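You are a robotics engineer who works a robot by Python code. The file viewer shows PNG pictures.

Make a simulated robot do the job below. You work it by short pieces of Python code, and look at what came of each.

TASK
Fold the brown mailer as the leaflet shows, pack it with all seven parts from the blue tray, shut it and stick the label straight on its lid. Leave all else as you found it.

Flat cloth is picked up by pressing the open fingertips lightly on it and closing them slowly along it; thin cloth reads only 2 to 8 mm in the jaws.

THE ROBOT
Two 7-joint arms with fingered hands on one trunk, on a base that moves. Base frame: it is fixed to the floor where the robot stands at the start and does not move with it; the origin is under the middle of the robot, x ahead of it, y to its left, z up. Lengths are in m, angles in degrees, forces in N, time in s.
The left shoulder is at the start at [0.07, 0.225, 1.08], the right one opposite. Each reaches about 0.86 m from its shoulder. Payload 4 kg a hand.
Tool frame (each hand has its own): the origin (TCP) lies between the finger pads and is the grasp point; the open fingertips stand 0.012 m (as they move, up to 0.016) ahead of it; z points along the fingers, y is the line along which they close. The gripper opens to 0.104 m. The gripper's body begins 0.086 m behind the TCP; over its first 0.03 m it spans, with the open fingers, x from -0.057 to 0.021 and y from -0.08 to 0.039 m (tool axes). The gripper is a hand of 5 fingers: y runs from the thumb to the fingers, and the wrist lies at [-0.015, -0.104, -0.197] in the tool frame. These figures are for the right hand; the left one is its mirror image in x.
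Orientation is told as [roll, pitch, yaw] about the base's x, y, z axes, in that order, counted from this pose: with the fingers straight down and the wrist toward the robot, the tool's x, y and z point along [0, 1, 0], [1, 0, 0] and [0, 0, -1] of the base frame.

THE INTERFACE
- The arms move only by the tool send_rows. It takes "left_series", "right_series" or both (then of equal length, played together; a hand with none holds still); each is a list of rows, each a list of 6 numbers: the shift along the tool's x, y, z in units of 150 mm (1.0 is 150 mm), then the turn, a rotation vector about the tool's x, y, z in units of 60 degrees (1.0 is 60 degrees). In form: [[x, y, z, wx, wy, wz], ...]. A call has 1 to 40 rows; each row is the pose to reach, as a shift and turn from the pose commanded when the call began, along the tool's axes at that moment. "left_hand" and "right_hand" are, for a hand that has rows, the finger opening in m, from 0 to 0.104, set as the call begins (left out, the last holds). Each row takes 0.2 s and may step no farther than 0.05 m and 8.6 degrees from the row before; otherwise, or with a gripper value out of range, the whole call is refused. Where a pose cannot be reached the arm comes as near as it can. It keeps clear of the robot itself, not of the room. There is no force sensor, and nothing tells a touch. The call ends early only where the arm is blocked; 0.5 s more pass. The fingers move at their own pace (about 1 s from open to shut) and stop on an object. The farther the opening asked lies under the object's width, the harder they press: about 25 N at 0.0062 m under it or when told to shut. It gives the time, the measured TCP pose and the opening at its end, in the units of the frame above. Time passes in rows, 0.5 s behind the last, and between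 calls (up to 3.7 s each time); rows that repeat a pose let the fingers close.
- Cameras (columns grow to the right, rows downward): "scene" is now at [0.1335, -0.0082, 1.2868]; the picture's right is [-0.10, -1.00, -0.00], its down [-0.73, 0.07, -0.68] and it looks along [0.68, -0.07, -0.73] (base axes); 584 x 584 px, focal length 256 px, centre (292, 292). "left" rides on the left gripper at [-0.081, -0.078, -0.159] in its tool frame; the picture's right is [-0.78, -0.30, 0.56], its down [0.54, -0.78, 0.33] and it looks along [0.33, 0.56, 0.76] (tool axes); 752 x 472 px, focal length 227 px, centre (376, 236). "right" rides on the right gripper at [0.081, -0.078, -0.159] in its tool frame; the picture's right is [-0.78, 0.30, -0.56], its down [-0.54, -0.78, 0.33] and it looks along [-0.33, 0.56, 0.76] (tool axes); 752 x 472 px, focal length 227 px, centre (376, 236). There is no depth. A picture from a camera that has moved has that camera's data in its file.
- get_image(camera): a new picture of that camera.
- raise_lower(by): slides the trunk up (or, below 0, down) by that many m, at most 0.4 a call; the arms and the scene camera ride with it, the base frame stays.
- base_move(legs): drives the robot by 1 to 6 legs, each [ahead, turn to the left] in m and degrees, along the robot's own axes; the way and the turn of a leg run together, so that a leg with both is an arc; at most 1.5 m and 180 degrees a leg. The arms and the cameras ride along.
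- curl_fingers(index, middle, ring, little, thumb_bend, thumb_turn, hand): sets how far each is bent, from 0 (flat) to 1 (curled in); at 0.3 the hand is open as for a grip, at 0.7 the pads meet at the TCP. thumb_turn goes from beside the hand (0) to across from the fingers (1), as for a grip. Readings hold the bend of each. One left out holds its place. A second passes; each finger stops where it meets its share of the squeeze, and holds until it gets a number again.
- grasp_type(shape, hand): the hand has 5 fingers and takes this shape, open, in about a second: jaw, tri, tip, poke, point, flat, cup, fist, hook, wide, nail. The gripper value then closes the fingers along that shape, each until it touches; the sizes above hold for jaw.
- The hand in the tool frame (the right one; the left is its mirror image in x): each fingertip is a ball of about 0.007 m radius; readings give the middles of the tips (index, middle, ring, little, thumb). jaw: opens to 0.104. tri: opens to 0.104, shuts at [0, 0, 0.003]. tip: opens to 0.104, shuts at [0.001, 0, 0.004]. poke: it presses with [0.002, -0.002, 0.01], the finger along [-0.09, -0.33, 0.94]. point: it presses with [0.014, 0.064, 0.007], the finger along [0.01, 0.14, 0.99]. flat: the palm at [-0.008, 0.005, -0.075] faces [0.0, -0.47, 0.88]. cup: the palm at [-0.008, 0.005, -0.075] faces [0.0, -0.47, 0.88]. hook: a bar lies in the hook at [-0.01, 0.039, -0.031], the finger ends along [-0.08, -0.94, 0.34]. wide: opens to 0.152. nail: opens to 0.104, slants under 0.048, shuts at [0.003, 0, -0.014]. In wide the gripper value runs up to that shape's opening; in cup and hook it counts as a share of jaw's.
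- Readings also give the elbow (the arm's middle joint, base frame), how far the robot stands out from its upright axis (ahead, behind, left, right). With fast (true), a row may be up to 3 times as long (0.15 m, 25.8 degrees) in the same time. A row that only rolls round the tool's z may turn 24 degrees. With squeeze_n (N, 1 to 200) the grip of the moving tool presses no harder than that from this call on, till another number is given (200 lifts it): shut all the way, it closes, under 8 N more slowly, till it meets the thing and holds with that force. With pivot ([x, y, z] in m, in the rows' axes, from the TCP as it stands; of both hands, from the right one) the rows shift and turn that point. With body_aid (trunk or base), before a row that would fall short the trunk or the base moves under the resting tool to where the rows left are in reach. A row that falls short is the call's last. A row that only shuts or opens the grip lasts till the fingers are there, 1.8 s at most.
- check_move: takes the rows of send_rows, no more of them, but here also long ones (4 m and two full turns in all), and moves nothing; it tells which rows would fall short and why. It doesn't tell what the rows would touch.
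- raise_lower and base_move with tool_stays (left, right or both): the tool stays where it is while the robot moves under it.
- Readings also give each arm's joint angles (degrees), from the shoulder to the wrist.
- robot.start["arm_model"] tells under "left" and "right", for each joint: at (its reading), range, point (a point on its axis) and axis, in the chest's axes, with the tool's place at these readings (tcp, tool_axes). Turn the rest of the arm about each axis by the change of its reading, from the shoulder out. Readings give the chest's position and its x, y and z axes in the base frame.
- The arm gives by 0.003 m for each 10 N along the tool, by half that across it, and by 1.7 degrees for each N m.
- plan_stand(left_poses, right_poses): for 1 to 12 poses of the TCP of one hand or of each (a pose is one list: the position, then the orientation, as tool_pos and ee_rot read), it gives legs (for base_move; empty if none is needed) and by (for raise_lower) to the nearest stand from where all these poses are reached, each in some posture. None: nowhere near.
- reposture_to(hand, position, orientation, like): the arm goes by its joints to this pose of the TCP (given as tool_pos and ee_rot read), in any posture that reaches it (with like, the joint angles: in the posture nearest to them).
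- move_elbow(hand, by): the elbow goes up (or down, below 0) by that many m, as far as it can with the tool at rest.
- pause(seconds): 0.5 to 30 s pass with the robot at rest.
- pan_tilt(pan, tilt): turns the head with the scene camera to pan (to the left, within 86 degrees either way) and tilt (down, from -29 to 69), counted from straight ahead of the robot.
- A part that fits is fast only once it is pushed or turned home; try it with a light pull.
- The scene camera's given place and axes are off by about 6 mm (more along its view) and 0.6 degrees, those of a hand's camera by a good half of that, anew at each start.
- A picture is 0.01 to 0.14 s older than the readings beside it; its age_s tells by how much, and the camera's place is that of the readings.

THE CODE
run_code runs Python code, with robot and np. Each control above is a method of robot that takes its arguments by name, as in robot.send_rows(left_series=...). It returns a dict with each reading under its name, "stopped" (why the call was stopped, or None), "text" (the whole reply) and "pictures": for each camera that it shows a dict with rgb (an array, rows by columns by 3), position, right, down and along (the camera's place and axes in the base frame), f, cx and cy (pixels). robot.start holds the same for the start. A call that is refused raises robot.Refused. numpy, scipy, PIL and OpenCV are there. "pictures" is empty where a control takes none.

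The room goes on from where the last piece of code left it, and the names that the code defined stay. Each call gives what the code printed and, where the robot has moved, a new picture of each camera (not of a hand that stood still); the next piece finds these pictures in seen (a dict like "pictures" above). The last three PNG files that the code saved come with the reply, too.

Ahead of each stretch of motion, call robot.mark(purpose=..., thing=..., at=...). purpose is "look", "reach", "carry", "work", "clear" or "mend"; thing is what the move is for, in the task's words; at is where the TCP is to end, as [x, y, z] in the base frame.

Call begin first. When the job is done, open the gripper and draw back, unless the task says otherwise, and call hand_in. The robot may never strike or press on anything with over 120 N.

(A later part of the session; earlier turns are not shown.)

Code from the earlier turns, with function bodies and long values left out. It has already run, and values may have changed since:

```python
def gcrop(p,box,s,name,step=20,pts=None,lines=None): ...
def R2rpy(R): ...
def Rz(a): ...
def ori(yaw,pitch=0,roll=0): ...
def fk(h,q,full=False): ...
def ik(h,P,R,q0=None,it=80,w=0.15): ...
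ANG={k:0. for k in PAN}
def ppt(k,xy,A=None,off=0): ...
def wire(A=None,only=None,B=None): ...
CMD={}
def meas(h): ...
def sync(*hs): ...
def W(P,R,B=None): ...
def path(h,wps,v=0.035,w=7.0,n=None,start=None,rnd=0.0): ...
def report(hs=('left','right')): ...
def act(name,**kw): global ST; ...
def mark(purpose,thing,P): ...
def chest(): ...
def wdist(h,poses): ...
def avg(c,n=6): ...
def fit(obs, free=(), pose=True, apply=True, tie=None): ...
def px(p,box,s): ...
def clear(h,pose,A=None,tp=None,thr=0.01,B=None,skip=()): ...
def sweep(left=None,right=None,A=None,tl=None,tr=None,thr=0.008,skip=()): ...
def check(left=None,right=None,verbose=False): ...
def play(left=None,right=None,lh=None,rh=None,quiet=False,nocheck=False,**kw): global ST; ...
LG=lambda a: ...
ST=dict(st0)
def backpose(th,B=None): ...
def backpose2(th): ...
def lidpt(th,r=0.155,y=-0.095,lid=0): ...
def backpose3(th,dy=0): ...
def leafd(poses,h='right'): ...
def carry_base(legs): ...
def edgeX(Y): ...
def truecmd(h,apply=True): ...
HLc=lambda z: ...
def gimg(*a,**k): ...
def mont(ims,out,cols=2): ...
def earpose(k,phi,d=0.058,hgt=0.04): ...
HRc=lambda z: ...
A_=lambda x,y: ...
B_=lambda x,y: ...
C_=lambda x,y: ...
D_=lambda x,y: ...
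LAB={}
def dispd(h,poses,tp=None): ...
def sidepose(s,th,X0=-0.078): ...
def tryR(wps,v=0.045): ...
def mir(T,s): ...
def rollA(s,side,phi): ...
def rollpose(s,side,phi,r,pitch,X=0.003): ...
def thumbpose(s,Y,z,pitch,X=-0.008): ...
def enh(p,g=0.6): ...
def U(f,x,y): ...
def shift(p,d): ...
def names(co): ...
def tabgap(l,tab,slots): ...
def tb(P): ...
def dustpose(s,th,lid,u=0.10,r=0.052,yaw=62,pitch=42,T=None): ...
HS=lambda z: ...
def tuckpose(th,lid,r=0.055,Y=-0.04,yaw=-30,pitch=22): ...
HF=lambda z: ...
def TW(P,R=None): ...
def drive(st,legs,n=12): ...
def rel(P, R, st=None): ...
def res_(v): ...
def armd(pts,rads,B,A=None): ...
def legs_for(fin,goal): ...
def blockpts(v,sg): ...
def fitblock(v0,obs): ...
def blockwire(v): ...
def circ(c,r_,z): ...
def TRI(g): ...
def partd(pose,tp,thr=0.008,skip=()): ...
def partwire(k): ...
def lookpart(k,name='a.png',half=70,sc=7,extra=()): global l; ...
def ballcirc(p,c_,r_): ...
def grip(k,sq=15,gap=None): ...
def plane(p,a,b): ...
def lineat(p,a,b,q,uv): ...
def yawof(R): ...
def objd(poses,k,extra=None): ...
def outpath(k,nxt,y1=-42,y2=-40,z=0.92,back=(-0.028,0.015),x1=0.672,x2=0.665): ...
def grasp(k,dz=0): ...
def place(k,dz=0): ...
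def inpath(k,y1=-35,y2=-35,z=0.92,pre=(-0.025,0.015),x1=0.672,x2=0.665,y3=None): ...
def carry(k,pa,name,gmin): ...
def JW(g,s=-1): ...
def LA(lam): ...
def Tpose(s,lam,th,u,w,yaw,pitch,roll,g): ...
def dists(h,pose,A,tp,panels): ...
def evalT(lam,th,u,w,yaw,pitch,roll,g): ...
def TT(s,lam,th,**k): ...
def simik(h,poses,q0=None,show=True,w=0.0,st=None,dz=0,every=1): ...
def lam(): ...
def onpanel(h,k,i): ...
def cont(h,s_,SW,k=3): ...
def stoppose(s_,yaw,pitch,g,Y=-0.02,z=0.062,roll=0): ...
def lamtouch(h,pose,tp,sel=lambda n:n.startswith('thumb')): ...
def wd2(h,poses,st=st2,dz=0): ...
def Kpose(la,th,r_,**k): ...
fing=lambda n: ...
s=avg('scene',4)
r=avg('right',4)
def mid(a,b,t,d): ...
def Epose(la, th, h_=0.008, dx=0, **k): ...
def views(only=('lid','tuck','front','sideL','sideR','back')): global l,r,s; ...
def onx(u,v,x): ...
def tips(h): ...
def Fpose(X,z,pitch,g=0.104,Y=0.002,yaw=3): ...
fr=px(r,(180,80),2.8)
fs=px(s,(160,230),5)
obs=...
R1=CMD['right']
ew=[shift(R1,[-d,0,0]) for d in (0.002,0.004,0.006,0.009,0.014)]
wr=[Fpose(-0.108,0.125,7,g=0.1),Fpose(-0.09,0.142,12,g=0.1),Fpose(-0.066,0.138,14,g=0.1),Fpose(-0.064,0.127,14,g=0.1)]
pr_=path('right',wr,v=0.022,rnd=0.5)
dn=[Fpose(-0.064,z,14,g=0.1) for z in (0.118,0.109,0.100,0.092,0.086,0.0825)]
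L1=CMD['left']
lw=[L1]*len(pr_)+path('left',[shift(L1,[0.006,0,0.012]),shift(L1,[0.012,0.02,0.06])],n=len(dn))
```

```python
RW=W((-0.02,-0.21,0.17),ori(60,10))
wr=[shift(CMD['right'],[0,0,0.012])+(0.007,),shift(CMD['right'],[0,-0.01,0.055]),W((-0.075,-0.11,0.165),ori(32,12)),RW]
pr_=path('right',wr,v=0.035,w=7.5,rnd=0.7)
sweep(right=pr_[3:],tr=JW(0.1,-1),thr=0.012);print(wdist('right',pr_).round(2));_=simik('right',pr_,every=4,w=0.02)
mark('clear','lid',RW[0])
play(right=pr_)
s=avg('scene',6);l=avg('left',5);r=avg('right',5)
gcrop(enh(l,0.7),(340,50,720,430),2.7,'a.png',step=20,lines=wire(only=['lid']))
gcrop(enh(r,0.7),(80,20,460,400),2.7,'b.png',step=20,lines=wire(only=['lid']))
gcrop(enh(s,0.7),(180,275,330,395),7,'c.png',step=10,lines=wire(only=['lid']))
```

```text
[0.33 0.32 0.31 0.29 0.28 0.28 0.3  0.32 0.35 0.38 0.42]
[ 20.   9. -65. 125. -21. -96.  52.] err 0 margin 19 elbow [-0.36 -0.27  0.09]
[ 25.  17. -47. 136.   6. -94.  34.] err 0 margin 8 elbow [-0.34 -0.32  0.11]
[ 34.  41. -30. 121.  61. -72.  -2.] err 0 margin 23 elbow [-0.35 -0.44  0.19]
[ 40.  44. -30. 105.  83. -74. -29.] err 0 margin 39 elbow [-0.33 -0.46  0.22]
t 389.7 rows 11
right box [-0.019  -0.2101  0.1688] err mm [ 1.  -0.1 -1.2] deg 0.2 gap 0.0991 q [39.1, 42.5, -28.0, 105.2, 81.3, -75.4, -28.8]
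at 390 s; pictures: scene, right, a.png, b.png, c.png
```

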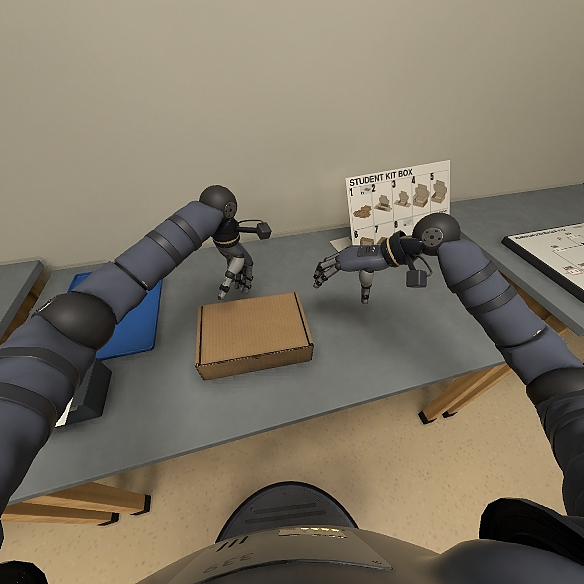

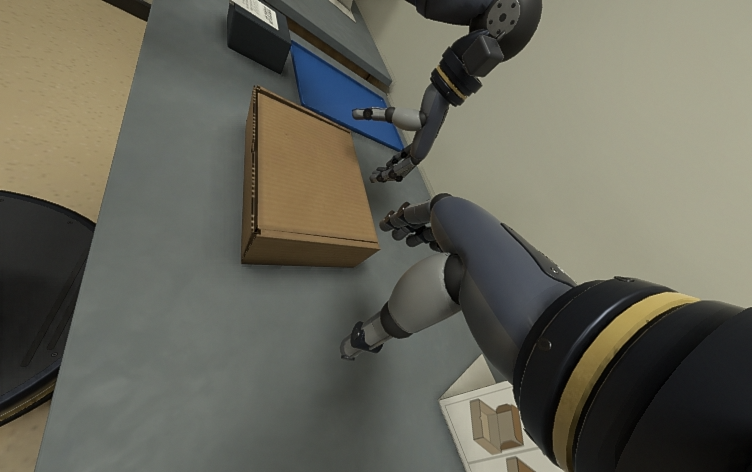

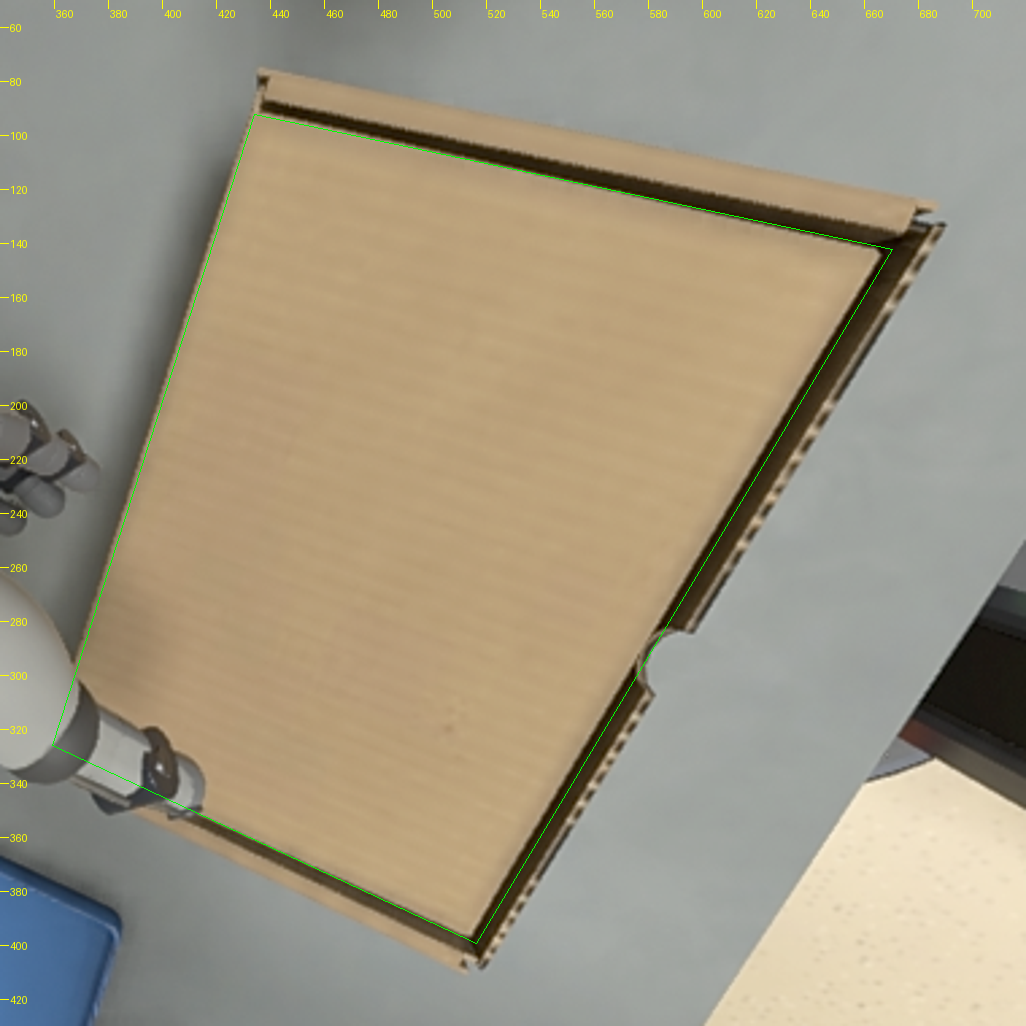

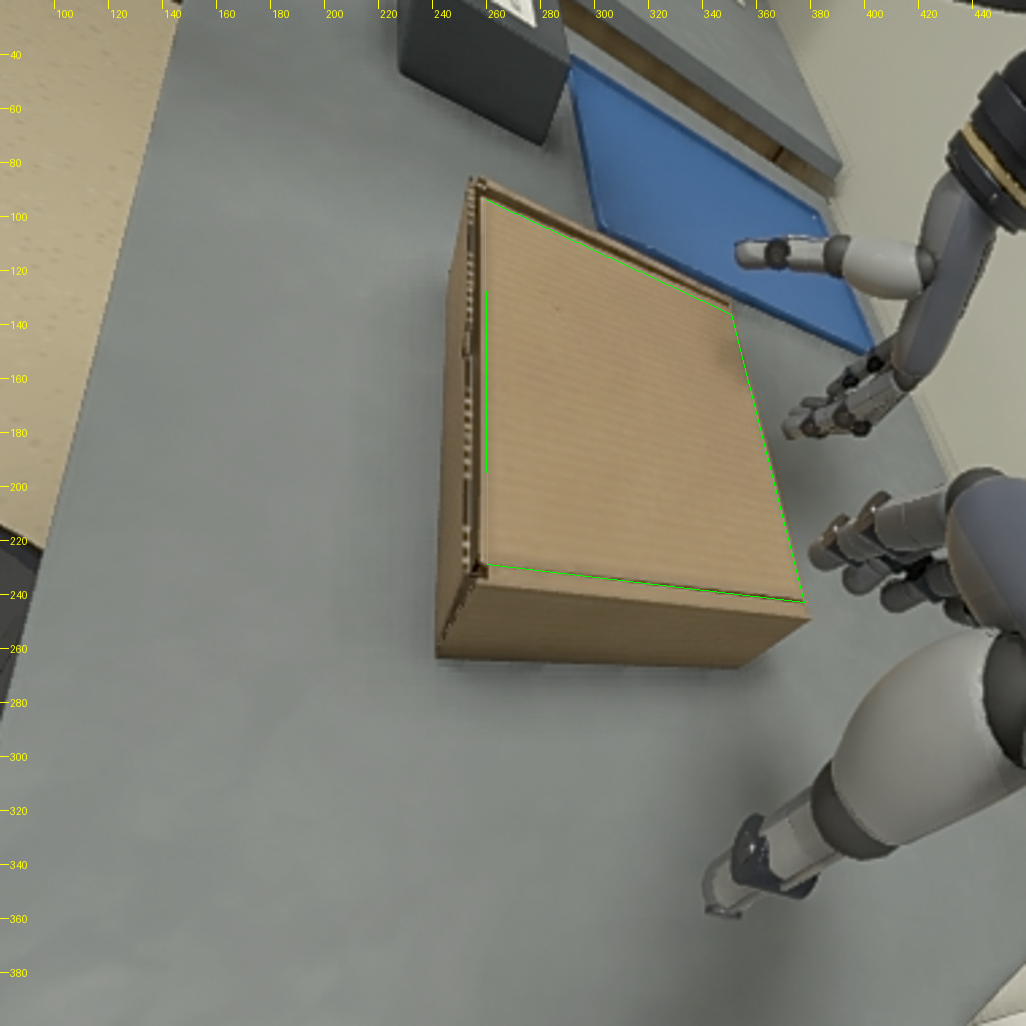

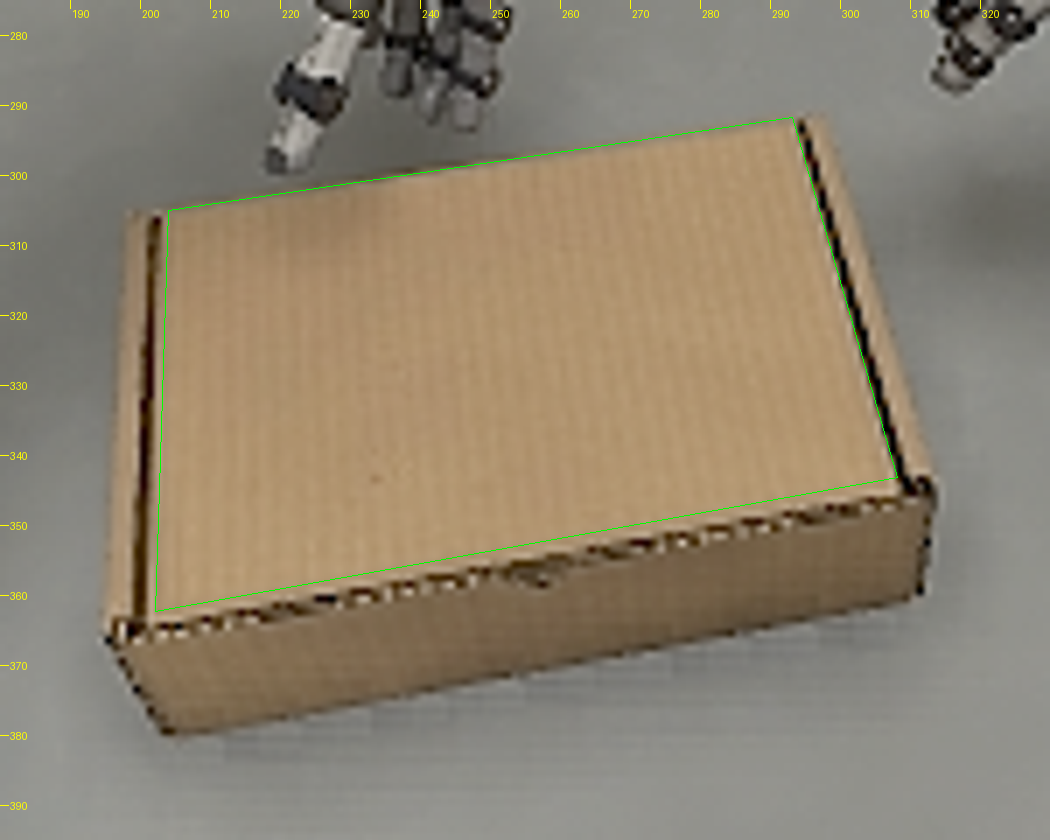

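```python
fl=px(l,(340,50),2.7);fr=px(r,(80,20),2.7);fs=px(s,(180,275),7)
obs=[fl(258,68,'back',(0.167,-0.134)),fl(945,226,'front',(-0.165,-0.131)),fl(483,968,'front',(-0.165,0.131)),fl(881,252,'lid',(0.335,-0.122)),fl(471,939,'lid',(0.335,0.122)),
 fr(437,657,'floor',(-0.0875,-0.134)),fr(740,668,'floor',(0.0875,-0.134)),fr(809,620,'back',(0.167,-0.134)),fr(469,180,'front',(-0.165,0.131)),fr(466,573,'front',(-0.165,-0.131)),
 fs(129,211,'back',(0.167,0.134)),fs(824,114,'back',(0.167,-0.134)),fs(164,738,'floor',(-0.0875,0.134)),fs(924,598,'floor',(-0.0875,-0.134)),fs(110,642,'front',(-0.165,0.131)),fs(936,497,'front',(-0.165,-0.131))]
fit(obs,free=('lid','front','back'));print(lam(),ppt('lid',(0.334,0)),ppt('lid',(0.165,0)))
def swivel(h,P,R,st,dz,seeds):
    c,A=chest();x,y,hd=ST['robot x, y, heading'];c=Rz(st[2]-hd)@(c-[x,y,0])+[st[0],st[1],dz];A=Rz(st[2]-hd)@A;out=[]
    for q0 in seeds:
        q,e,m=ik(h,A.T@(P-c),A.T@R,q0,it=60,w=0.1)
        if e<0.001: el=A@fk(h,q,True)[2][3]+c;out.append((round(m),np.round(q).tolist(),el.round(2).tolist()))
    return sorted(out,reverse=True)
seeds=[[-10,30,-30,100,-90,-80,100],[-10,30,-30,100,80,80,-60],[-30,20,0,100,-90,-70,100],[-30,20,0,100,60,70,-60]]
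lp=(np.array([0.529,0.338,0.875]),ori(10,88));pl=W((-0.045,-0.018,0.115),ori(0,70))
x,y,hd=ST['robot x, y, heading']
for d,dz in ((0,0),(0,-0.1),(0.08,0),(0.08,-0.1),(0.15,-0.1),(0.15,-0.2)):
    print(d,dz)
    for nm,p in (('pick',lp),('place',pl)):
        o=swivel('left',*p,(x-d,y,hd),dz,seeds)
        for b in (lambda q:q[5]<0,lambda q:q[5]>0):
            z=[t for t in o if b(t[1])];print('   ',nm,z[0] if z else None)
```

```text
c [ 0.7276 -0.051   0.8003] yaw 7.0 {'lid': 90.3, 'front': 85.8, 'back': 90.5} res [ 1.5  1.   0.9 -0.8  0.1  3.4 -0.3  0.7 -0.7  1.5 -0.2  2.5 -0.2  1.3  1.6 -0.4  0.7  0.1  0.4  2.6 -0.3 -0.2 -0.7 -1.1  0.6 -0.4 -0.9 -0.7  0.9 -0.3 -1.3
 -0.7]
-0.7324807947541672 [-0.0831  0.      0.0775] [0.0859 0.     0.0796]
0 0
    pick (15, [-31.0, 62.0, -37.0, 94.0, -109.0, -100.0, 156.0], [0.2, 0.4, 1.05])
    pick (25, [-41.0, 51.0, -16.0, 94.0, 60.0, 89.0, -19.0], [0.15, 0.37, 1.02])
    place (37, [3.0, 14.0, -59.0, 106.0, -96.0, -66.0, 91.0], [0.3, 0.18, 0.87])
    place (33, [-3.0, 10.0, -52.0, 106.0, 78.0, 59.0, -87.0], [0.27, 0.16, 0.87])
0 -0.1
    pick (3, [-37.0, 84.0, -41.0, 114.0, -98.0, -112.0, 147.0], [0.26, 0.45, 1.05])
    pick (13, [-53.0, 26.0, 21.0, 114.0, 38.0, 57.0, -3.0], [0.05, 0.27, 0.91])
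    place (23, [5.0, 10.0, -56.0, 121.0, -86.0, -62.0, 70.0], [0.32, 0.16, 0.77])
    place (23, [1.0, 7.0, -52.0, 121.0, 91.0, 57.0, -110.0], [0.29, 0.15, 0.77])
0.08 0
    pick (16, [-17.0, 60.0, -40.0, 89.0, -106.0, -91.0, 156.0], [0.16, 0.4, 1.02])
    pick (36, [-30.0, 39.0, -6.0, 89.0, 49.0, 71.0, -13.0], [0.08, 0.33, 0.97])
    place (34, [14.0, 11.0, -56.0, 95.0, -90.0, -63.0, 94.0], [0.28, 0.17, 0.88])
    place (30, [8.0, 7.0, -49.0, 95.0, 84.0, 56.0, -85.0], [0.26, 0.15, 0.87])
0.08 -0.1
    pick (24, [-33.0, 75.0, -26.0, 110.0, -97.0, -91.0, 148.0], [0.16, 0.43, 1.01])
    pick (25, [-41.0, 68.0, -13.0, 110.0, 77.0, 84.0, -30.0], [0.12, 0.42, 0.99])
    place (32, [16.0, 9.0, -52.0, 110.0, -78.0, -60.0, 74.0], [0.3, 0.16, 0.78])
    place (29, [12.0, 6.0, -48.0, 110.0, 100.0, 55.0, -107.0], [0.28, 0.14, 0.78])
0.15 -0.1
    pick (23, [-16.0, 68.0, -29.0, 104.0, -98.0, -78.0, 149.0], [0.1, 0.42, 0.96])
    pick (40, [-23.0, 61.0, -17.0, 104.0, 77.0, 71.0, -30.0], [0.08, 0.4, 0.94])
    place (31, [25.0, 8.0, -50.0, 98.0, -74.0, -57.0, 79.0], [0.28, 0.15, 0.81])
    place (28, [22.0, 5.0, -45.0, 98.0, 103.0, 53.0, -102.0], [0.26, 0.13, 0.8])
0.15 -0.2
    pick (25, [-36.0, 58.0, 11.0, 119.0, -98.0, -54.0, 144.0], [0.04, 0.4, 0.85])
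    pick (25, [-30.0, 43.0, 17.0, 119.0, 69.0, 37.0, -30.0], [0.02, 0.35, 0.78])
    place (28, [33.0, 5.0, -47.0, 107.0, -59.0, -61.0, 61.0], [0.32, 0.14, 0.73])
    place (29, [33.0, 6.0, -47.0, 107.0, 121.0, 61.0, -119.0], [0.32, 0.14, 0.73])
at 390 s; pictures: none, as the robot has not moved
```

```python
ne=(LAB['nearR']+LAB['nearL'])/2;fe=(LAB['farR']+LAB['farL'])/2;LY=np.degrees(np.arctan2(*(fe-ne)[[1,0]]));print(ne,fe,LY)
dl=np.r_[np.cos(np.radians(LY)),np.sin(np.radians(LY)),0]
lp=(np.r_[(ne+0.012*dl)[:2],0.875],ori(LY,91));pre=(lp[0]-0.05*dl+[0,0,0.012],ori(LY,84))
c,A=chest()
def jpath(h,qa,qb,n=16):
    out=[]
    for t in np.linspace(0,1,n):
        q=np.array(qa)*(1-t)+np.array(qb)*t;p,r_,pts,_=fk(h,q,True);out.append((A@p+c,A@r_,pts@A.T+c))
    return out
for q0 in ([-41,51,-16,94,60,89,-19],[-45,35,5,94,45,75,-10]):
    q,e,m=ik('left',A.T@(pre[0]-c),A.T@pre[1],q0,w=0.1);print(q.round(),e,m,(A@fk('left',q,True)[2][3]+c).round(2))
    jp=jpath('left',ST['left_joint angles'],q)
    for p in jp: print(p[0].round(3),dispd('left',[p[:2]],JW(0.09,1)),clear('left',p[:2],tp=JW(0.09,1),thr=0.02))
print(robot.plan_stand(left_poses=[[*map(float,p[0]),*map(float,R2rpy(p[1]))] for p in (pre,lp,pl)])['text'])
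```

```text
little_tip': -7, 'table:middle_tip': -7, 'floor:palm': 18, 'sideL:palm': 18, 'front:camera': 19, 'earFL:camera': 19, 'floor:index': 20, 'sideL:index': 20}
[0.719 0.115 0.697] 0.03 {'table:wrist': -47, 'table:camera': -23, 'table:palm': -20, 'table:thumb': -17, 'table:index': -11, 'table:ring': -11, 'table:middle': -11, 'table:little': -11, 'table:thumb_tip': -8, 'table:index_tip': -7, 'table:ring_tip': -7, 'table:little_tip': -7, 'table:middle_tip': -7}
[0.687 0.163 0.71 ] 0.017 {'table:wrist': -47, 'table:camera': -26, 'table:palm': -20, 'table:thumb': -17, 'table:index': -11, 'table:ring': -11, 'table:middle': -11, 'table:little': -11, 'table:thumb_tip': -8, 'table:index_tip': -7, 'table:ring_tip': -7, 'table:little_tip': -7, 'table:middle_tip': -7}
[0.65  0.208 0.731] 0.004 {'table:wrist': -43, 'table:palm': -20, 'table:thumb': -17, 'table:camera': -17, 'table:index': -11, 'table:ring': -11, 'table:middle': -11, 'table:little': -11, 'table:thumb_tip': -8, 'table:index_tip': -7, 'table:ring_tip': -7, 'table:little_tip': -7, 'table:middle_tip': -7}
[0.61  0.249 0.76 ] -0.016 {'table:wrist': -35, 'table:palm': -20, 'table:thumb': -17, 'table:thumb_tip': -8, 'table:ring_tip': -7, 'table:middle_tip': -7, 'table:little': -4, 'table:index_tip': -3, 'table:little_tip': -3, 'table:ring': -2, 'table:index': 0, 'table:middle': 0, 'table:camera': 15}
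[0.567 0.283 0.797] -0.01 {'table:palm': -20, 'table:thumb': -17, 'table:wrist': -11, 'table:thumb_tip': -8}
[0.523 0.31  0.84 ] -0.008 {'table:thumb': -10, 'table:thumb_tip': -8}
[0.479 0.33  0.887] 0.022 {}
[-52.  18.  19. 101.  25.  66.   7.] 1.2712667234251286e-16 13.646351663577775 [0.04 0.23 0.99]
[ 0.794 -0.009  0.924] 0.301 {'back:index_tip': 9, 'lid:index_tip': 9, 'back:index': 16, 'lid:index': 16, 'back:middle_tip': 18, 'lid:middle_tip': 18}
[ 0.799 -0.041  0.877] 0.32 {'back:index_tip': 9, 'lid:thumb_tip': 10, 'back:index': 12, 'lid:index': 16, 'back:middle_tip': 19}
[ 0.804 -0.068  0.841] 0.314 {'lid:thumb': -7, 'table:ring_tip': 12, 'table:middle_tip': 12, 'back:index_tip': 13, 'back:index': 15, 'lid:thumb_tip': 17, 'table:index_tip': 17, 'table:ring': 19, 'table:middle': 19}
[ 0.808 -0.084  0.813] 0.276 {'lid:thumb': -13, 'table:ring_tip': -7, 'table:middle_tip': -7, 'table:index_tip': -3, 'table:ring': -3, 'table:little_tip': -3, 'table:middle': -1, 'table:little': 3, 'back:thumb': 4, 'table:index': 5, 'floor:thumb_tip': 8, 'back:palm': 10, 'lid:palm': 10, 'table:thumb_tip': 10, 'floor:thumb': 18, 'floor:index_tip': 19, 'back:index_tip': 19, 'back:index': 19, 'lid:index': 19}
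[ 0.813 -0.088  0.791] 0.239 {'lid:palm': -18, 'back:palm': -17, 'lid:thumb': -17, 'table:thumb': -8, 'table:ring': -8, 'table:middle': -8, 'table:little': -8, 'table:thumb_tip': -8, 'floor:thumb': -7, 'table:index': -7, 'table:index_tip': -7, 'table:ring_tip': -7, 'table:little_tip': -7, 'table:middle_tip': -7, 'lid:wrist': -6, 'back:thumb': -5, 'back:wrist': -1, 'floor:thumb_tip': 4, 'back:index': 17}
[ 0.817 -0.079  0.774] 0.204 {'lid:wrist': -29, 'back:palm': -18, 'floor:thumb': -10, 'lid:palm': -9, 'table:thumb': -9, 'table:ring': -9, 'table:little': -9, 'table:index': -8, 'table:middle': -8, 'table:thumb_tip': -8, 'table:index_tip': -7, 'table:ring_tip': -7, 'table:little_tip': -7, 'table:middle_tip': -7, 'dustL:wrist': -5, 'stripL:wrist': -3, 'innerL:wrist': -3, 'sideL:wrist': 0, 'back:wrist': 1, 'back:thumb': 3, 'earBL:wrist': 6, 'lid:thumb': 8, 'table:palm': 12, 'back:index': 14, 'earFL:wrist': 16}
[ 0.817 -0.055  0.759] 0.173 {'dustL:wrist': -42, 'innerL:wrist': -42, 'lid:wrist': -41, 'sideL:wrist': -41, 'stripL:wrist': -41, 'earFL:wrist': -31, 'earBL:wrist': -26, 'back:palm': -16, 'floor:thumb': -13, 'table:thumb': -10, 'table:little': -10, 'table:index': -9, 'table:ring': -9, 'table:middle': -9, 'lid:camera': -8, 'table:thumb_tip': -8, 'table:index_tip': -7, 'table:ring_tip': -7, 'table:little_tip': -7, 'table:palm': -7, 'table:middle_tip': -7, 'floor:palm': -2, 'back:index': 7, 'floor:wrist': 13, 'back:thumb': 15, 'table:wrist': 15, 'lid:palm': 16, 'back:middle': 17, 'back:little': 17, 'dustL:palm': 17, 'floor:little': 18, 'back:ring': 19, 'dustL:camera': 19}
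[ 0.811 -0.018  0.747] 0.143 {'sideL:wrist': -35, 'earFL:wrist': -34, 'innerL:wrist': -32, 'dustL:wrist': -31, 'earBL:wrist': -26, 'floor:palm': -19, 'table:palm': -18, 'table:thumb': -17, 'floor:thumb': -16, 'innerL:palm': -14, 'back:palm': -13, 'floor:wrist': -12, 'dustL:camera': -12, 'lid:camera': -11, 'table:ring': -11, 'table:little': -11, 'earBL:palm': -10, 'table:wrist': -10, 'dustL:palm': -9, 'table:index': -9, 'table:middle': -9, 'sideL:palm': -8, 'table:thumb_tip': -8, 'back:index': -7, 'innerL:camera': -7, 'table:index_tip': -7, 'table:ring_tip': -7, 'table:little_tip': -7, 'table:middle_tip': -7, 'stripL:wrist': -6, 'earFL:camera': -3, 'sideL:camera': -1, 'lid:wrist': 1, 'back:middle': 2, 'floor:ring': 3, 'back:ring': 3, 'tuck:camera': 3, 'floor:middle': 4, 'floor:little': 4, 'front:wrist': 4, 'back:little': 4, 'floor:index': 7, 'tuck:wrist': 9, 'front:camera': 11, 'stripL:camera': 11, 'sideL:little': 17, 'earBL:little': 18, 'innerL:little': 18, 'earFL:palm': 19}
[0.797 0.029 0.738] 0.112 {'table:wrist': -31, 'tuck:camera': -25, 'front:camera': -21, 'sideL:palm': -20, 'table:palm': -20, 'floor:palm': -18, 'lid:camera': -17, 'earBL:palm': -17, 'innerL:palm': -17, 'table:thumb': -17, 'floor:thumb': -12, 'floor:index': -11, 'back:index': -11, 'earFL:camera': -11, 'innerL:camera': -11, 'table:ring': -11, 'table:middle': -11, 'table:little': -11, 'floor:middle': -10, 'earFL:palm': -9, 'sideL:camera': -9, 'table:index': -9, 'dustL:palm': -8, 'table:thumb_tip': -8, 'back:middle': -7, 'table:index_tip': -7, 'table:ring_tip': -7, 'table:little_tip': -7, 'table:middle_tip': -7, 'floor:wrist': -6, 'back:palm': -6, 'sideL:middle': -6, 'sideL:wrist': -6, 'innerL:thumb': -6, 'innerL:middle': -6, 'earBL:middle': -5, 'sideL:thumb': -5, 'earBL:thumb': -4, 'dustL:thumb': -4, 'earFL:wrist':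 -3, 'dustL:camera': -3, 'innerL:wrist': 0, 'floor:ring': 3, 'sideL:ring': 3, 'innerL:index': 4, 'back:ring': 5, 'earBL:wrist': 5, 'dustL:wrist': 6, 'stripL:camera': 6, 'earBL:ring': 7, 'earBL:index': 8, 'earFL:thumb': 10, 'sideL:index': 10, 'innerL:ring': 10, 'front:wrist': 12, 'table:camera': 18, 'dustL:index': 19}
[0.773 0.084 0.734] 0.079 {'table:wrist': -47, 'table:palm': -20, 'table:thumb': -17, 'table:ring': -11, 'table:middle': -11, 'table:little': -11, 'table:index': -10, 'table:thumb_tip': -8, 'table:index_tip': -7, 'table:ring_tip': -7, 'table:little_tip': -7, 'table:middle_tip': -7, 'table:camera': -3, 'front:camera': 1, 'earFL:camera': 1, 'sideL:camera': 4, 'tuck:camera': 9, 'innerL:camera': 9, 'floor:index': 12, 'sideL:index': 12, 'back:index': 14, 'earBL:index': 16, 'floor:palm': 19, 'sideL:palm': 19, 'innerL:index': 19}
[0.738 0.141 0.737] 0.045 {'table:wrist': -47, 'table:palm': -20, 'table:thumb': -17, 'table:camera': -12, 'table:ring': -11, 'table:middle': -11, 'table:little': -11, 'table:index': -10, 'table:thumb_tip': -8, 'table:index_tip': -7, 'table:ring_tip': -7, 'table:little_tip': -7, 'table:middle_tip': -7}
[0.695 0.196 0.749] 0.02 {'table:wrist': -47, 'table:palm': -20, 'table:thumb': -17, 'table:camera': -13, 'table:ring': -11, 'table:little': -11, 'table:index': -8, 'table:middle': -8, 'table:thumb_tip': -8, 'table:index_tip': -7, 'table:ring_tip': -7, 'table:little_tip': -7, 'table:middle_tip': -7}
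[0.644 0.246 0.771] -0.018 {'table:wrist': -39, 'table:palm': -20, 'table:camera': -20, 'table:thumb': -17, 'table:thumb_tip': -8, 'table:little': -5, 'table:ring_tip': -2, 'table:little_tip': -2, 'table:middle_tip': 1, 'table:ring': 2, 'table:index_tip': 7, 'table:middle': 7, 'table:index': 10}
[0.589 0.286 0.802] -0.014 {'table:wrist': -31, 'table:palm': -20, 'table:thumb': -17, 'table:thumb_tip': -8}
[0.534 0.315 0.842] -0.008 {'table:thumb': -9, 'table:thumb_tip': -8, 'table:palm': 16, 'table:wrist': 19}
[0.479 0.33  0.887] 0.022 {}
legs: []
by: 0.0
at 390 s; pictures: scene
```

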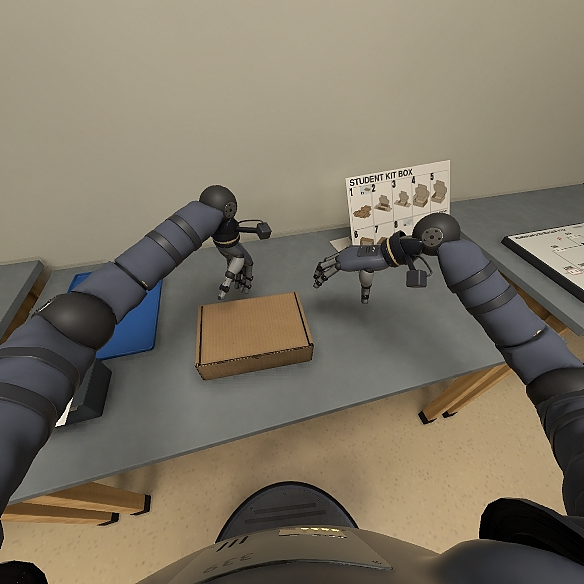

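```python
def Pw(x,y,z,yaw,pitch,roll=0): return (np.array([x,y,z]),ori(yaw,pitch,roll))
lift=(lp[0]+[-0.005,0,0.05],ori(LY,82))
cands={'A':[Pw(0.76,0.03,0.96,-15,0),Pw(0.68,0.08,0.97,0,45),Pw(0.6,0.18,0.96,8,75),Pw(0.50,0.29,0.93,10,82),pre],
'B':[Pw(0.75,0.1,0.98,-15,0),Pw(0.68,0.22,0.99,0,40),Pw(0.58,0.31,0.97,8,70),Pw(0.485,0.33,0.925,10,82),pre],
'C':[Pw(0.75,0.14,0.98,-30,0),Pw(0.70,0.27,1.0,-25,40),Pw(0.6,0.33,0.98,-8,70),Pw(0.485,0.335,0.925,8,82),pre]}
for k,w_ in cands.items():
    pa=path('left',w_,v=0.04,w=7.5,rnd=1.0);full=pa+[lp,lift]+path('left',[Pw(0.6,0.15,0.95,8,76),pl],start=lift,v=0.06)
    print(k,len(pa),wdist('left',pa).round(2),dispd('left',pa,JW(0.06,1)),check(full));sweep(left=pa,tl=JW(0.06,1),thr=0.015)
    for w in (0.0,0.03):
        qs=simik('left',full,w=w,show=False);print('  w',w,[np.round(qs[i]).astype(int).tolist() for i in (len(pa)//2,3*len(pa)//4,len(pa)-1,len(pa),len(full)-1)],'maxstep',np.abs(np.diff(qs[:len(pa)],axis=0)).max().round())
```

```text
A 21 [0.53 0.5  0.46 0.43 0.39 0.36 0.33 0.3  0.28 0.26 0.25 0.25 0.26 0.27 0.29 0.31 0.33 0.34 0.37 0.4  0.44] 0.01 True
  w 0.0 [[21, 55, -55, 141, -27, -71, 76], [-9, 68, -59, 129, -94, -88, 120], [-22, 73, -63, 101, -102, -115, 150], [-15, 66, -59, 91, -103, -111, 154], [8, 16, -64, 106, -93, -71, 91]] maxstep 17.0
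  w 0.03 [[30, 58, -65, 141, -27, -74, 82], [-1, 70, -68, 129, -93, -91, 120], [-22, 73, -64, 101, -102, -115, 150], [-16, 66, -57, 91, -104, -111, 155], [5, 14, -61, 106, -95, -68, 91]] maxstep 16.0
B 19 [0.53 0.49 0.45 0.42 0.38 0.35 0.32 0.3  0.28 0.26 0.26 0.26 0.27 0.29 0.31 0.34 0.37 0.4  0.44] 0.009 True
  w 0.0 [[8, 85, -31, 139, -3, -48, 86], [-13, 94, -59, 128, -81, -93, 143], [-21, 73, -65, 101, -102, -115, 150], [-14, 66, -61, 91, -103, -112, 154], [9, 16, -65, 106, -92, -72, 91]] maxstep 24.0
  w 0.03 [[27, 87, -51, 139, -4, -48, 89], [6, 93, -78, 128, -82, -91, 143], [-18, 73, -68, 101, -101, -115, 150], [-13, 66, -61, 91, -103, -112, 154], [6, 15, -62, 106, -94, -69, 91]] maxstep 22.0
C 19 [0.52 0.48 0.45 0.42 0.39 0.38 0.36 0.36 0.36 0.36 0.36 0.35 0.36 0.36 0.37 0.38 0.39 0.41 0.44] 0.008 True
  w 0.0 [[27, 100, -56, 118, 73, 16, 10], [23, 98, -92, 116, 84, 84, -16], [-10, 74, -78, 101, 80, 115, -31], [-6, 68, -71, 91, 80, 115, -26], [14, 18, -71, 106, 92, 78, -89]] maxstep 21.0
  w 0.03 [[26, 100, -55, 118, 74, 16, 10], [20, 98, -89, 116, 84, 85, -16], [-15, 74, -73, 101, 79, 115, -31], [-11, 67, -64, 91, 78, 113, -26], [5, 14, -60, 106, 85, 68, -89]] maxstep 19.0
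at 390 s; pictures: scene
```

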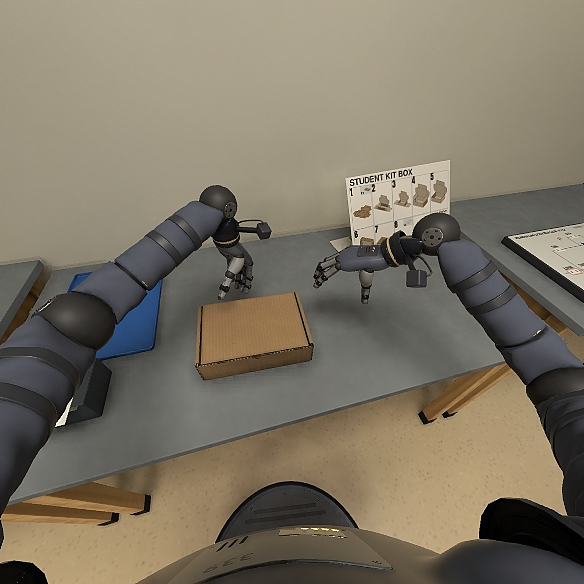

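```python
x,y,hd=ST['robot x, y, heading']
p1=path('left',[shift(CMD['left'],[-0.005,0.01,0.025]),Pw(0.765,0.07,0.975,-20,-5)],v=0.04,w=7.5,rnd=0.7)
sweep(left=p1,tl=JW(0.06,1),thr=0.012);q1=simik('left',p1,show=False)[-1];print(q1.round())
for d in (0.08,0.11):
    st3=(x-d,y,hd);s0=(p1[-1][0]-[d,0,0],p1[-1][1])
    for k,w_ in {'B':[Pw(0.62,0.17,0.985,-5,35),Pw(0.55,0.27,0.965,6,68),Pw(0.475,0.325,0.925,10,82),pre],'C':[Pw(0.63,0.22,0.99,-20,35),Pw(0.56,0.32,0.97,-5,68),Pw(0.475,0.335,0.925,8,82),pre]}.items():
        pa=path('left',w_,v=0.04,w=7.5,rnd=1.0,start=s0);full=pa+[lp,lift]+path('left',[Pw(0.6,0.15,0.95,8,76),pl],start=lift,v=0.06)
        print(d,k,len(pa),wd2('left',pa,st3).round(2),[dispd('left',[p],JW(0.04,1)) for p in pa[-5:]])
        qs=simik('left',full,w=0.0,show=False,st=st3,q0=q1);print('   ',[np.round(qs[i]).astype(int).tolist() for i in (len(pa)//2,3*len(pa)//4,len(pa)-1,len(pa),len(full)-1)],'maxstep',np.abs(np.diff(qs[:len(pa)],axis=0)).max().round())
```

```text
[ 56.  41. -48. 107.  54. -85.  29.]
0.08 B 14 [0.38 0.35 0.32 0.29 0.28 0.27 0.27 0.27 0.29 0.31 0.34 0.37 0.41 0.45] [np.float64(0.056), np.float64(0.041), np.float64(0.03), np.float64(0.021), np.float64(0.019)]
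    [[-21, 87, -23, 137, -52, -58, 118], [-33, 82, -30, 124, -86, -82, 138], [-31, 65, -35, 100, -106, -94, 153], [-19, 56, -35, 86, -112, -91, 159], [9, 8, -51, 95, -94, -57, 95]] maxstep 23.0
0.08 C 14 [0.38 0.36 0.34 0.33 0.33 0.33 0.33 0.34 0.35 0.37 0.38 0.39 0.41 0.45] [np.float64(0.057), np.float64(0.043), np.float64(0.03), np.float64(0.018), np.float64(0.019)]
    [[19, 99, -65, 124, -79, -46, 155], [12, 92, -78, 115, -90, -83, 157], [6, 73, -84, 100, -93, -110, 150], [11, 65, -81, 86, -94, -108, 155], [30, 18, -77, 95, -75, -81, 97]] maxstep 57.0
0.11 B 14 [0.38 0.36 0.33 0.31 0.3  0.29 0.29 0.29 0.31 0.33 0.35 0.38 0.41 0.45] [np.float64(0.056), np.float64(0.041), np.float64(0.03), np.float64(0.021), np.float64(0.019)]
    [[-21, 73, -13, 133, -45, -46, 104], [-41, 60, -4, 122, -94, -56, 137], [-36, 51, -13, 98, -117, -76, 158], [-20, 45, -19, 84, -123, -78, 164], [6, -1, -38, 91, -104, -45, 98]] maxstep 21.0
0.11 C 14 [0.39 0.37 0.35 0.35 0.35 0.35 0.35 0.35 0.36 0.38 0.39 0.4  0.42 0.45] [np.float64(0.057), np.float64(0.043), np.float64(0.03), np.float64(0.018), np.float64(0.019)]
    [[-33, 55, 19, 121, -8, -2, 63], [-31, 22, 29, 113, -16, 24, 50], [-26, 0, 35, 98, -15, 51, 34], [-14, 2, 34, 84, -14, 60, 30], [-6, -23, -11, 91, 15, 23, -44]] maxstep 32.0
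at 390 s; pictures: none, as the robot has not moved
```

```python
mark('reach','label',lp[0])
play(left=p1)
act('base_move',legs=[[-0.09,0]]);sync();print(ST['robot x, y, heading'],ST['chest position'])
act('grasp_type',shape='tri',hand='left');report()
s=avg('scene',6);l=avg('left',4)
Lw=[[LAB[k] for k in ('farR','nearR','nearL','farL','farR')]]
gcrop(enh(s,0.8),(20,300,160,420),7,'a.png',step=10,lines=Lw)
```

```text
t 391.2 rows 5
left box [0.0516 0.1161 0.1741] err mm [-0.3  0.5 -0.6] deg 0.3 gap 0.091 q [56.9, 41.7, -49.4, 107.3, 53.6, -84.7, 29.7]
[0.1175, -0.1064, 0.5] [0.115, -0.1076, 1.1972]
left box [-0.0372  0.1241  0.174 ] err mm [ 2.4 -0.1 -1.7] deg 0.1 gap 0.0969 q [57.0, 41.5, -49.4, 107.1, 53.7, -84.9, 29.6]
right box [-0.1107 -0.2028  0.1694] err mm [-0.2 -1.9 -1.4] deg 0.2 gap 0.0991 q [39.2, 42.5, -28.0, 105.2, 81.3, -75.5, -28.8]
at 397 s; pictures: scene, right, left, a.png
```

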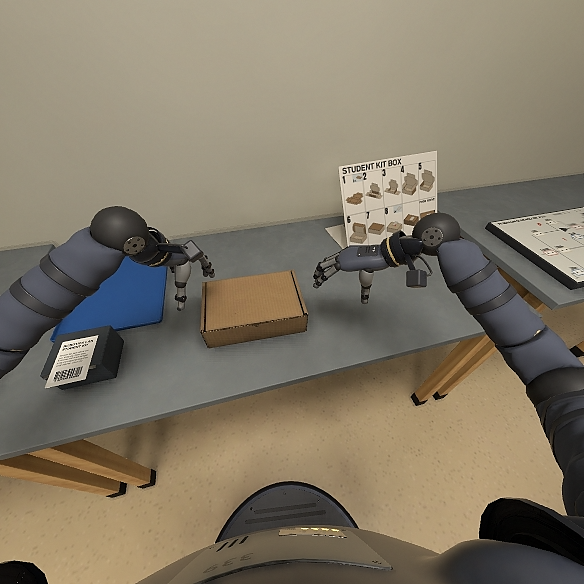

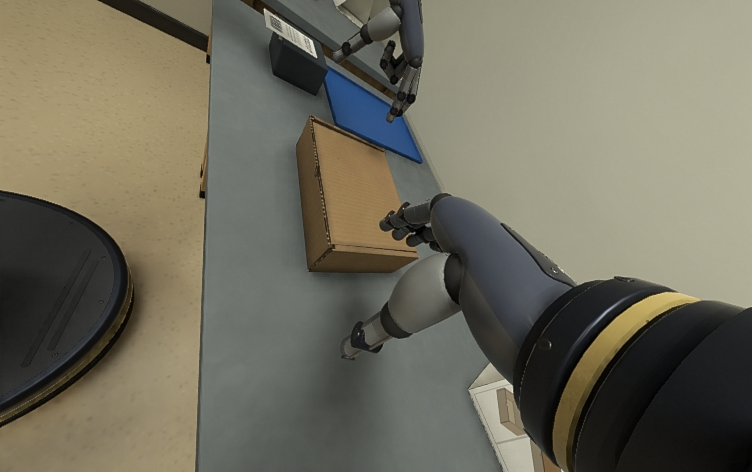

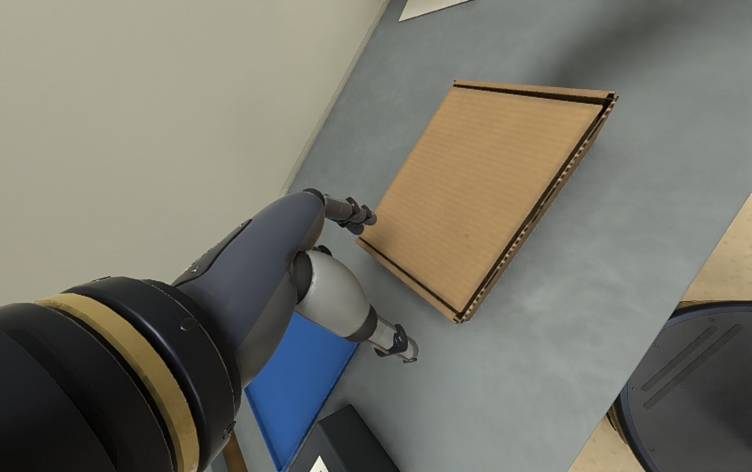

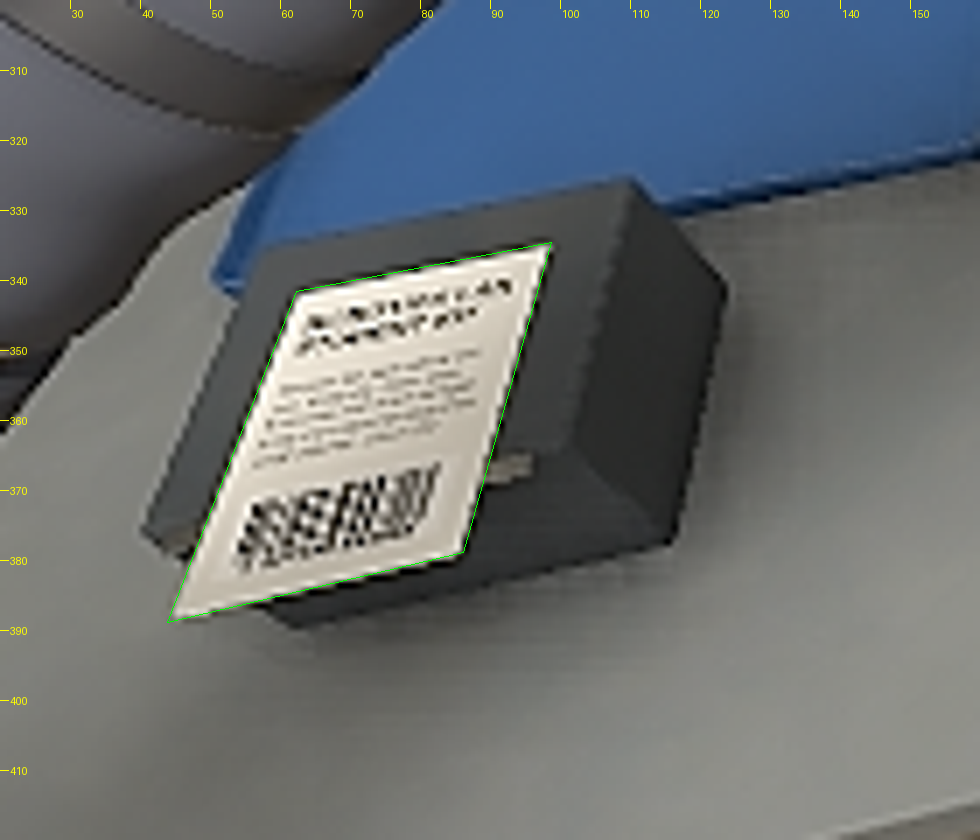

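```python
pre=(lp[0]-0.045*dl+[0,0,0.008],ori(LY,86))
w_=[Pw(0.62,0.17,0.985,-5,35),Pw(0.55,0.27,0.965,5,68),Pw(0.475,0.322,0.925,9,81),pre]
pa=path('left',w_,v=0.04,w=7.5,rnd=1.0)
sweep(left=pa+[lp],tl=TRI(0.035),thr=0.03);print([dispd('left',[p],TRI(0.035)) for p in pa],check(pa+[lp,lift]+path('left',[Pw(0.6,0.15,0.95,8,76),pl],start=lift,v=0.06)))
_=simik('left',pa+[lp],every=4)
play(left=pa,lh=0.034)
s=avg('scene',6);l=avg('left',6)
gcrop(enh(l,0.8),(330,150,600,380),4,'a.png',step=10,lines=Lw)
gcrop(enh(s,0.8),(0,320,140,460),7,'b.png',step=10,lines=Lw);print(ST['left_fingertips'])
```

```text
14 L {'table:wrist': 11, 'table:palm': 18, 'table:thumb': 22} R {} 
[np.float64(0.214), np.float64(0.197), np.float64(0.181), np.float64(0.165), np.float64(0.149), np.float64(0.132), np.float64(0.112), np.float64(0.092), np.float64(0.074), np.float64(0.056), np.float64(0.042), np.float64(0.031), np.float64(0.02), np.float64(0.013)] True
[ 52.  48. -47. 116.  49. -80.  34.] err 0 margin 28 elbow [-0.3   0.45  0.26]
[ 20.  72. -35. 135.  11. -52.  66.] err 0 margin 9 elbow [-0.43  0.54  0.3 ]
[-24.  87. -28. 133. -66. -66. 128.] err 0 margin 11 elbow [-0.47  0.56  0.36]
[ -32.   72.  -35.  108. -100.  -93.  148.] err 0 margin 22 elbow [-0.53  0.55  0.29]
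[ -16.   56.  -36.   86. -111.  -90.  159.] err 0 margin 13 elbow [-0.52  0.5   0.21]
t 402.6 rows 14
left box [-0.1943  0.4082  0.0818] err mm [ 0.4 -0.  -0.9] deg 0.3 gap 0.0348 q [-27.8, 61.8, -33.9, 96.0, -107.6, -91.8, 154.4]
[[-0.0075, 0.0234, 0.0038], [0.0087, 0.0239, 0.0037], [0.0252, -0.0071, -0.0554], [0.0368, -0.008, -0.0623], [-0.0002, -0.0248, 0.003]]
at 403 s; pictures: scene, left, a.png, b.png
```

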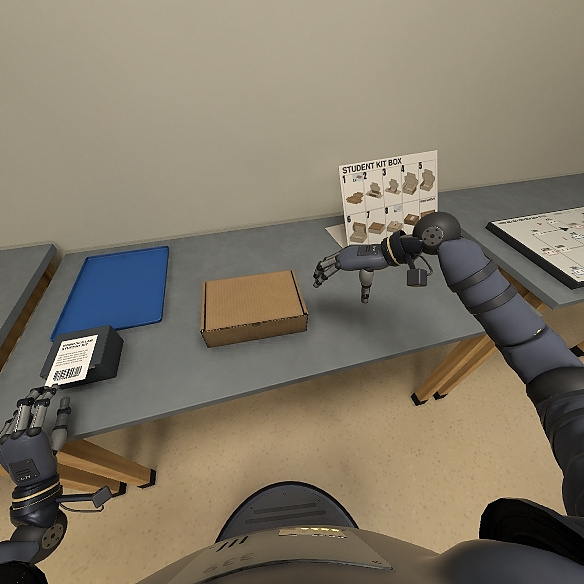

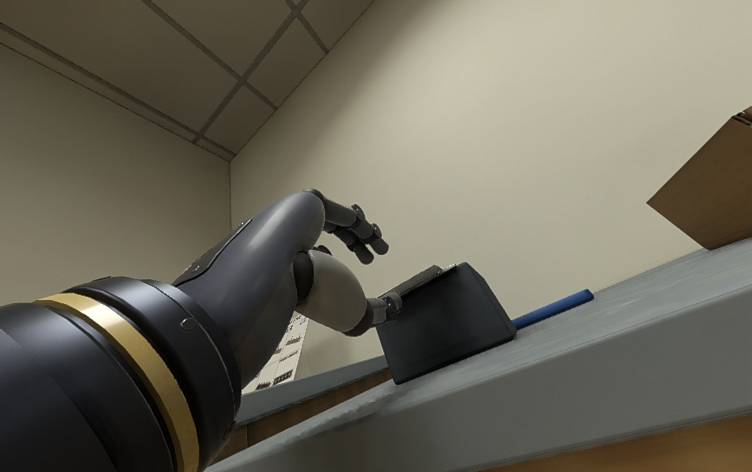

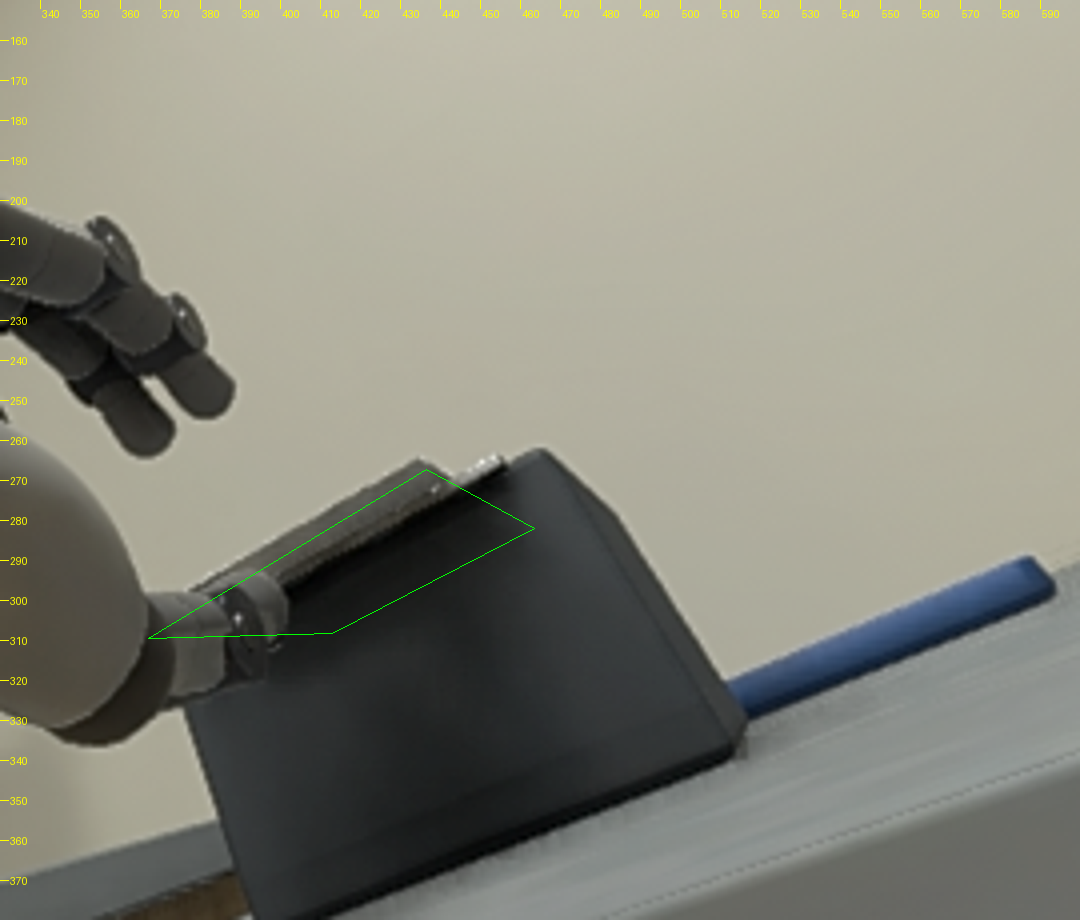

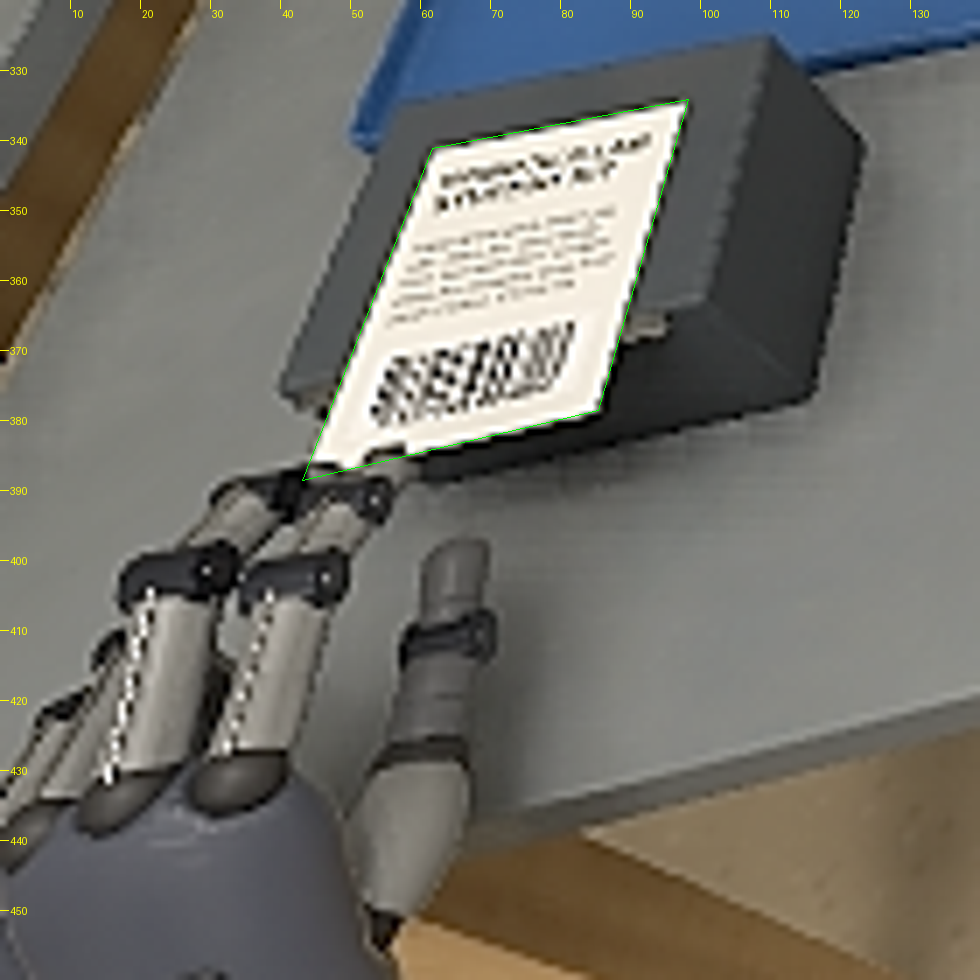

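```python
import inspect
S=avg('scene',6);Lc=avg('left',6);Rc=avg('right',6)
gcrop(S,(0,100,584,450),2,'s.png',lines=Lw)
gcrop(Lc,(0,0,752,472),1.6,'l.png',step=50,lines=Lw)
gcrop(Rc,(0,0,752,472),1.6,'r.png',step=50)
report()
print(ST['left_fingertips'])
```

```text
left box [-0.1943  0.4082  0.0818] err mm [ 0.4 -0.  -0.9] deg 0.3 gap 0.0348 q [-27.8, 61.8, -33.9, 96.0, -107.6, -91.8, 154.4]
right box [-0.1105 -0.2026  0.1694] err mm [-0.  -1.7 -1.4] deg 0.2 gap 0.0991 q [39.4, 42.5, -27.9, 105.2, 81.4, -75.6, -28.6]
[[-0.0075, 0.0234, 0.0038], [0.0087, 0.0239, 0.0037], [0.0252, -0.0071, -0.0554], [0.0368, -0.008, -0.0623], [-0.0002, -0.0248, 0.003]]
at 403 s; pictures: s.png, l.png, r.png
```

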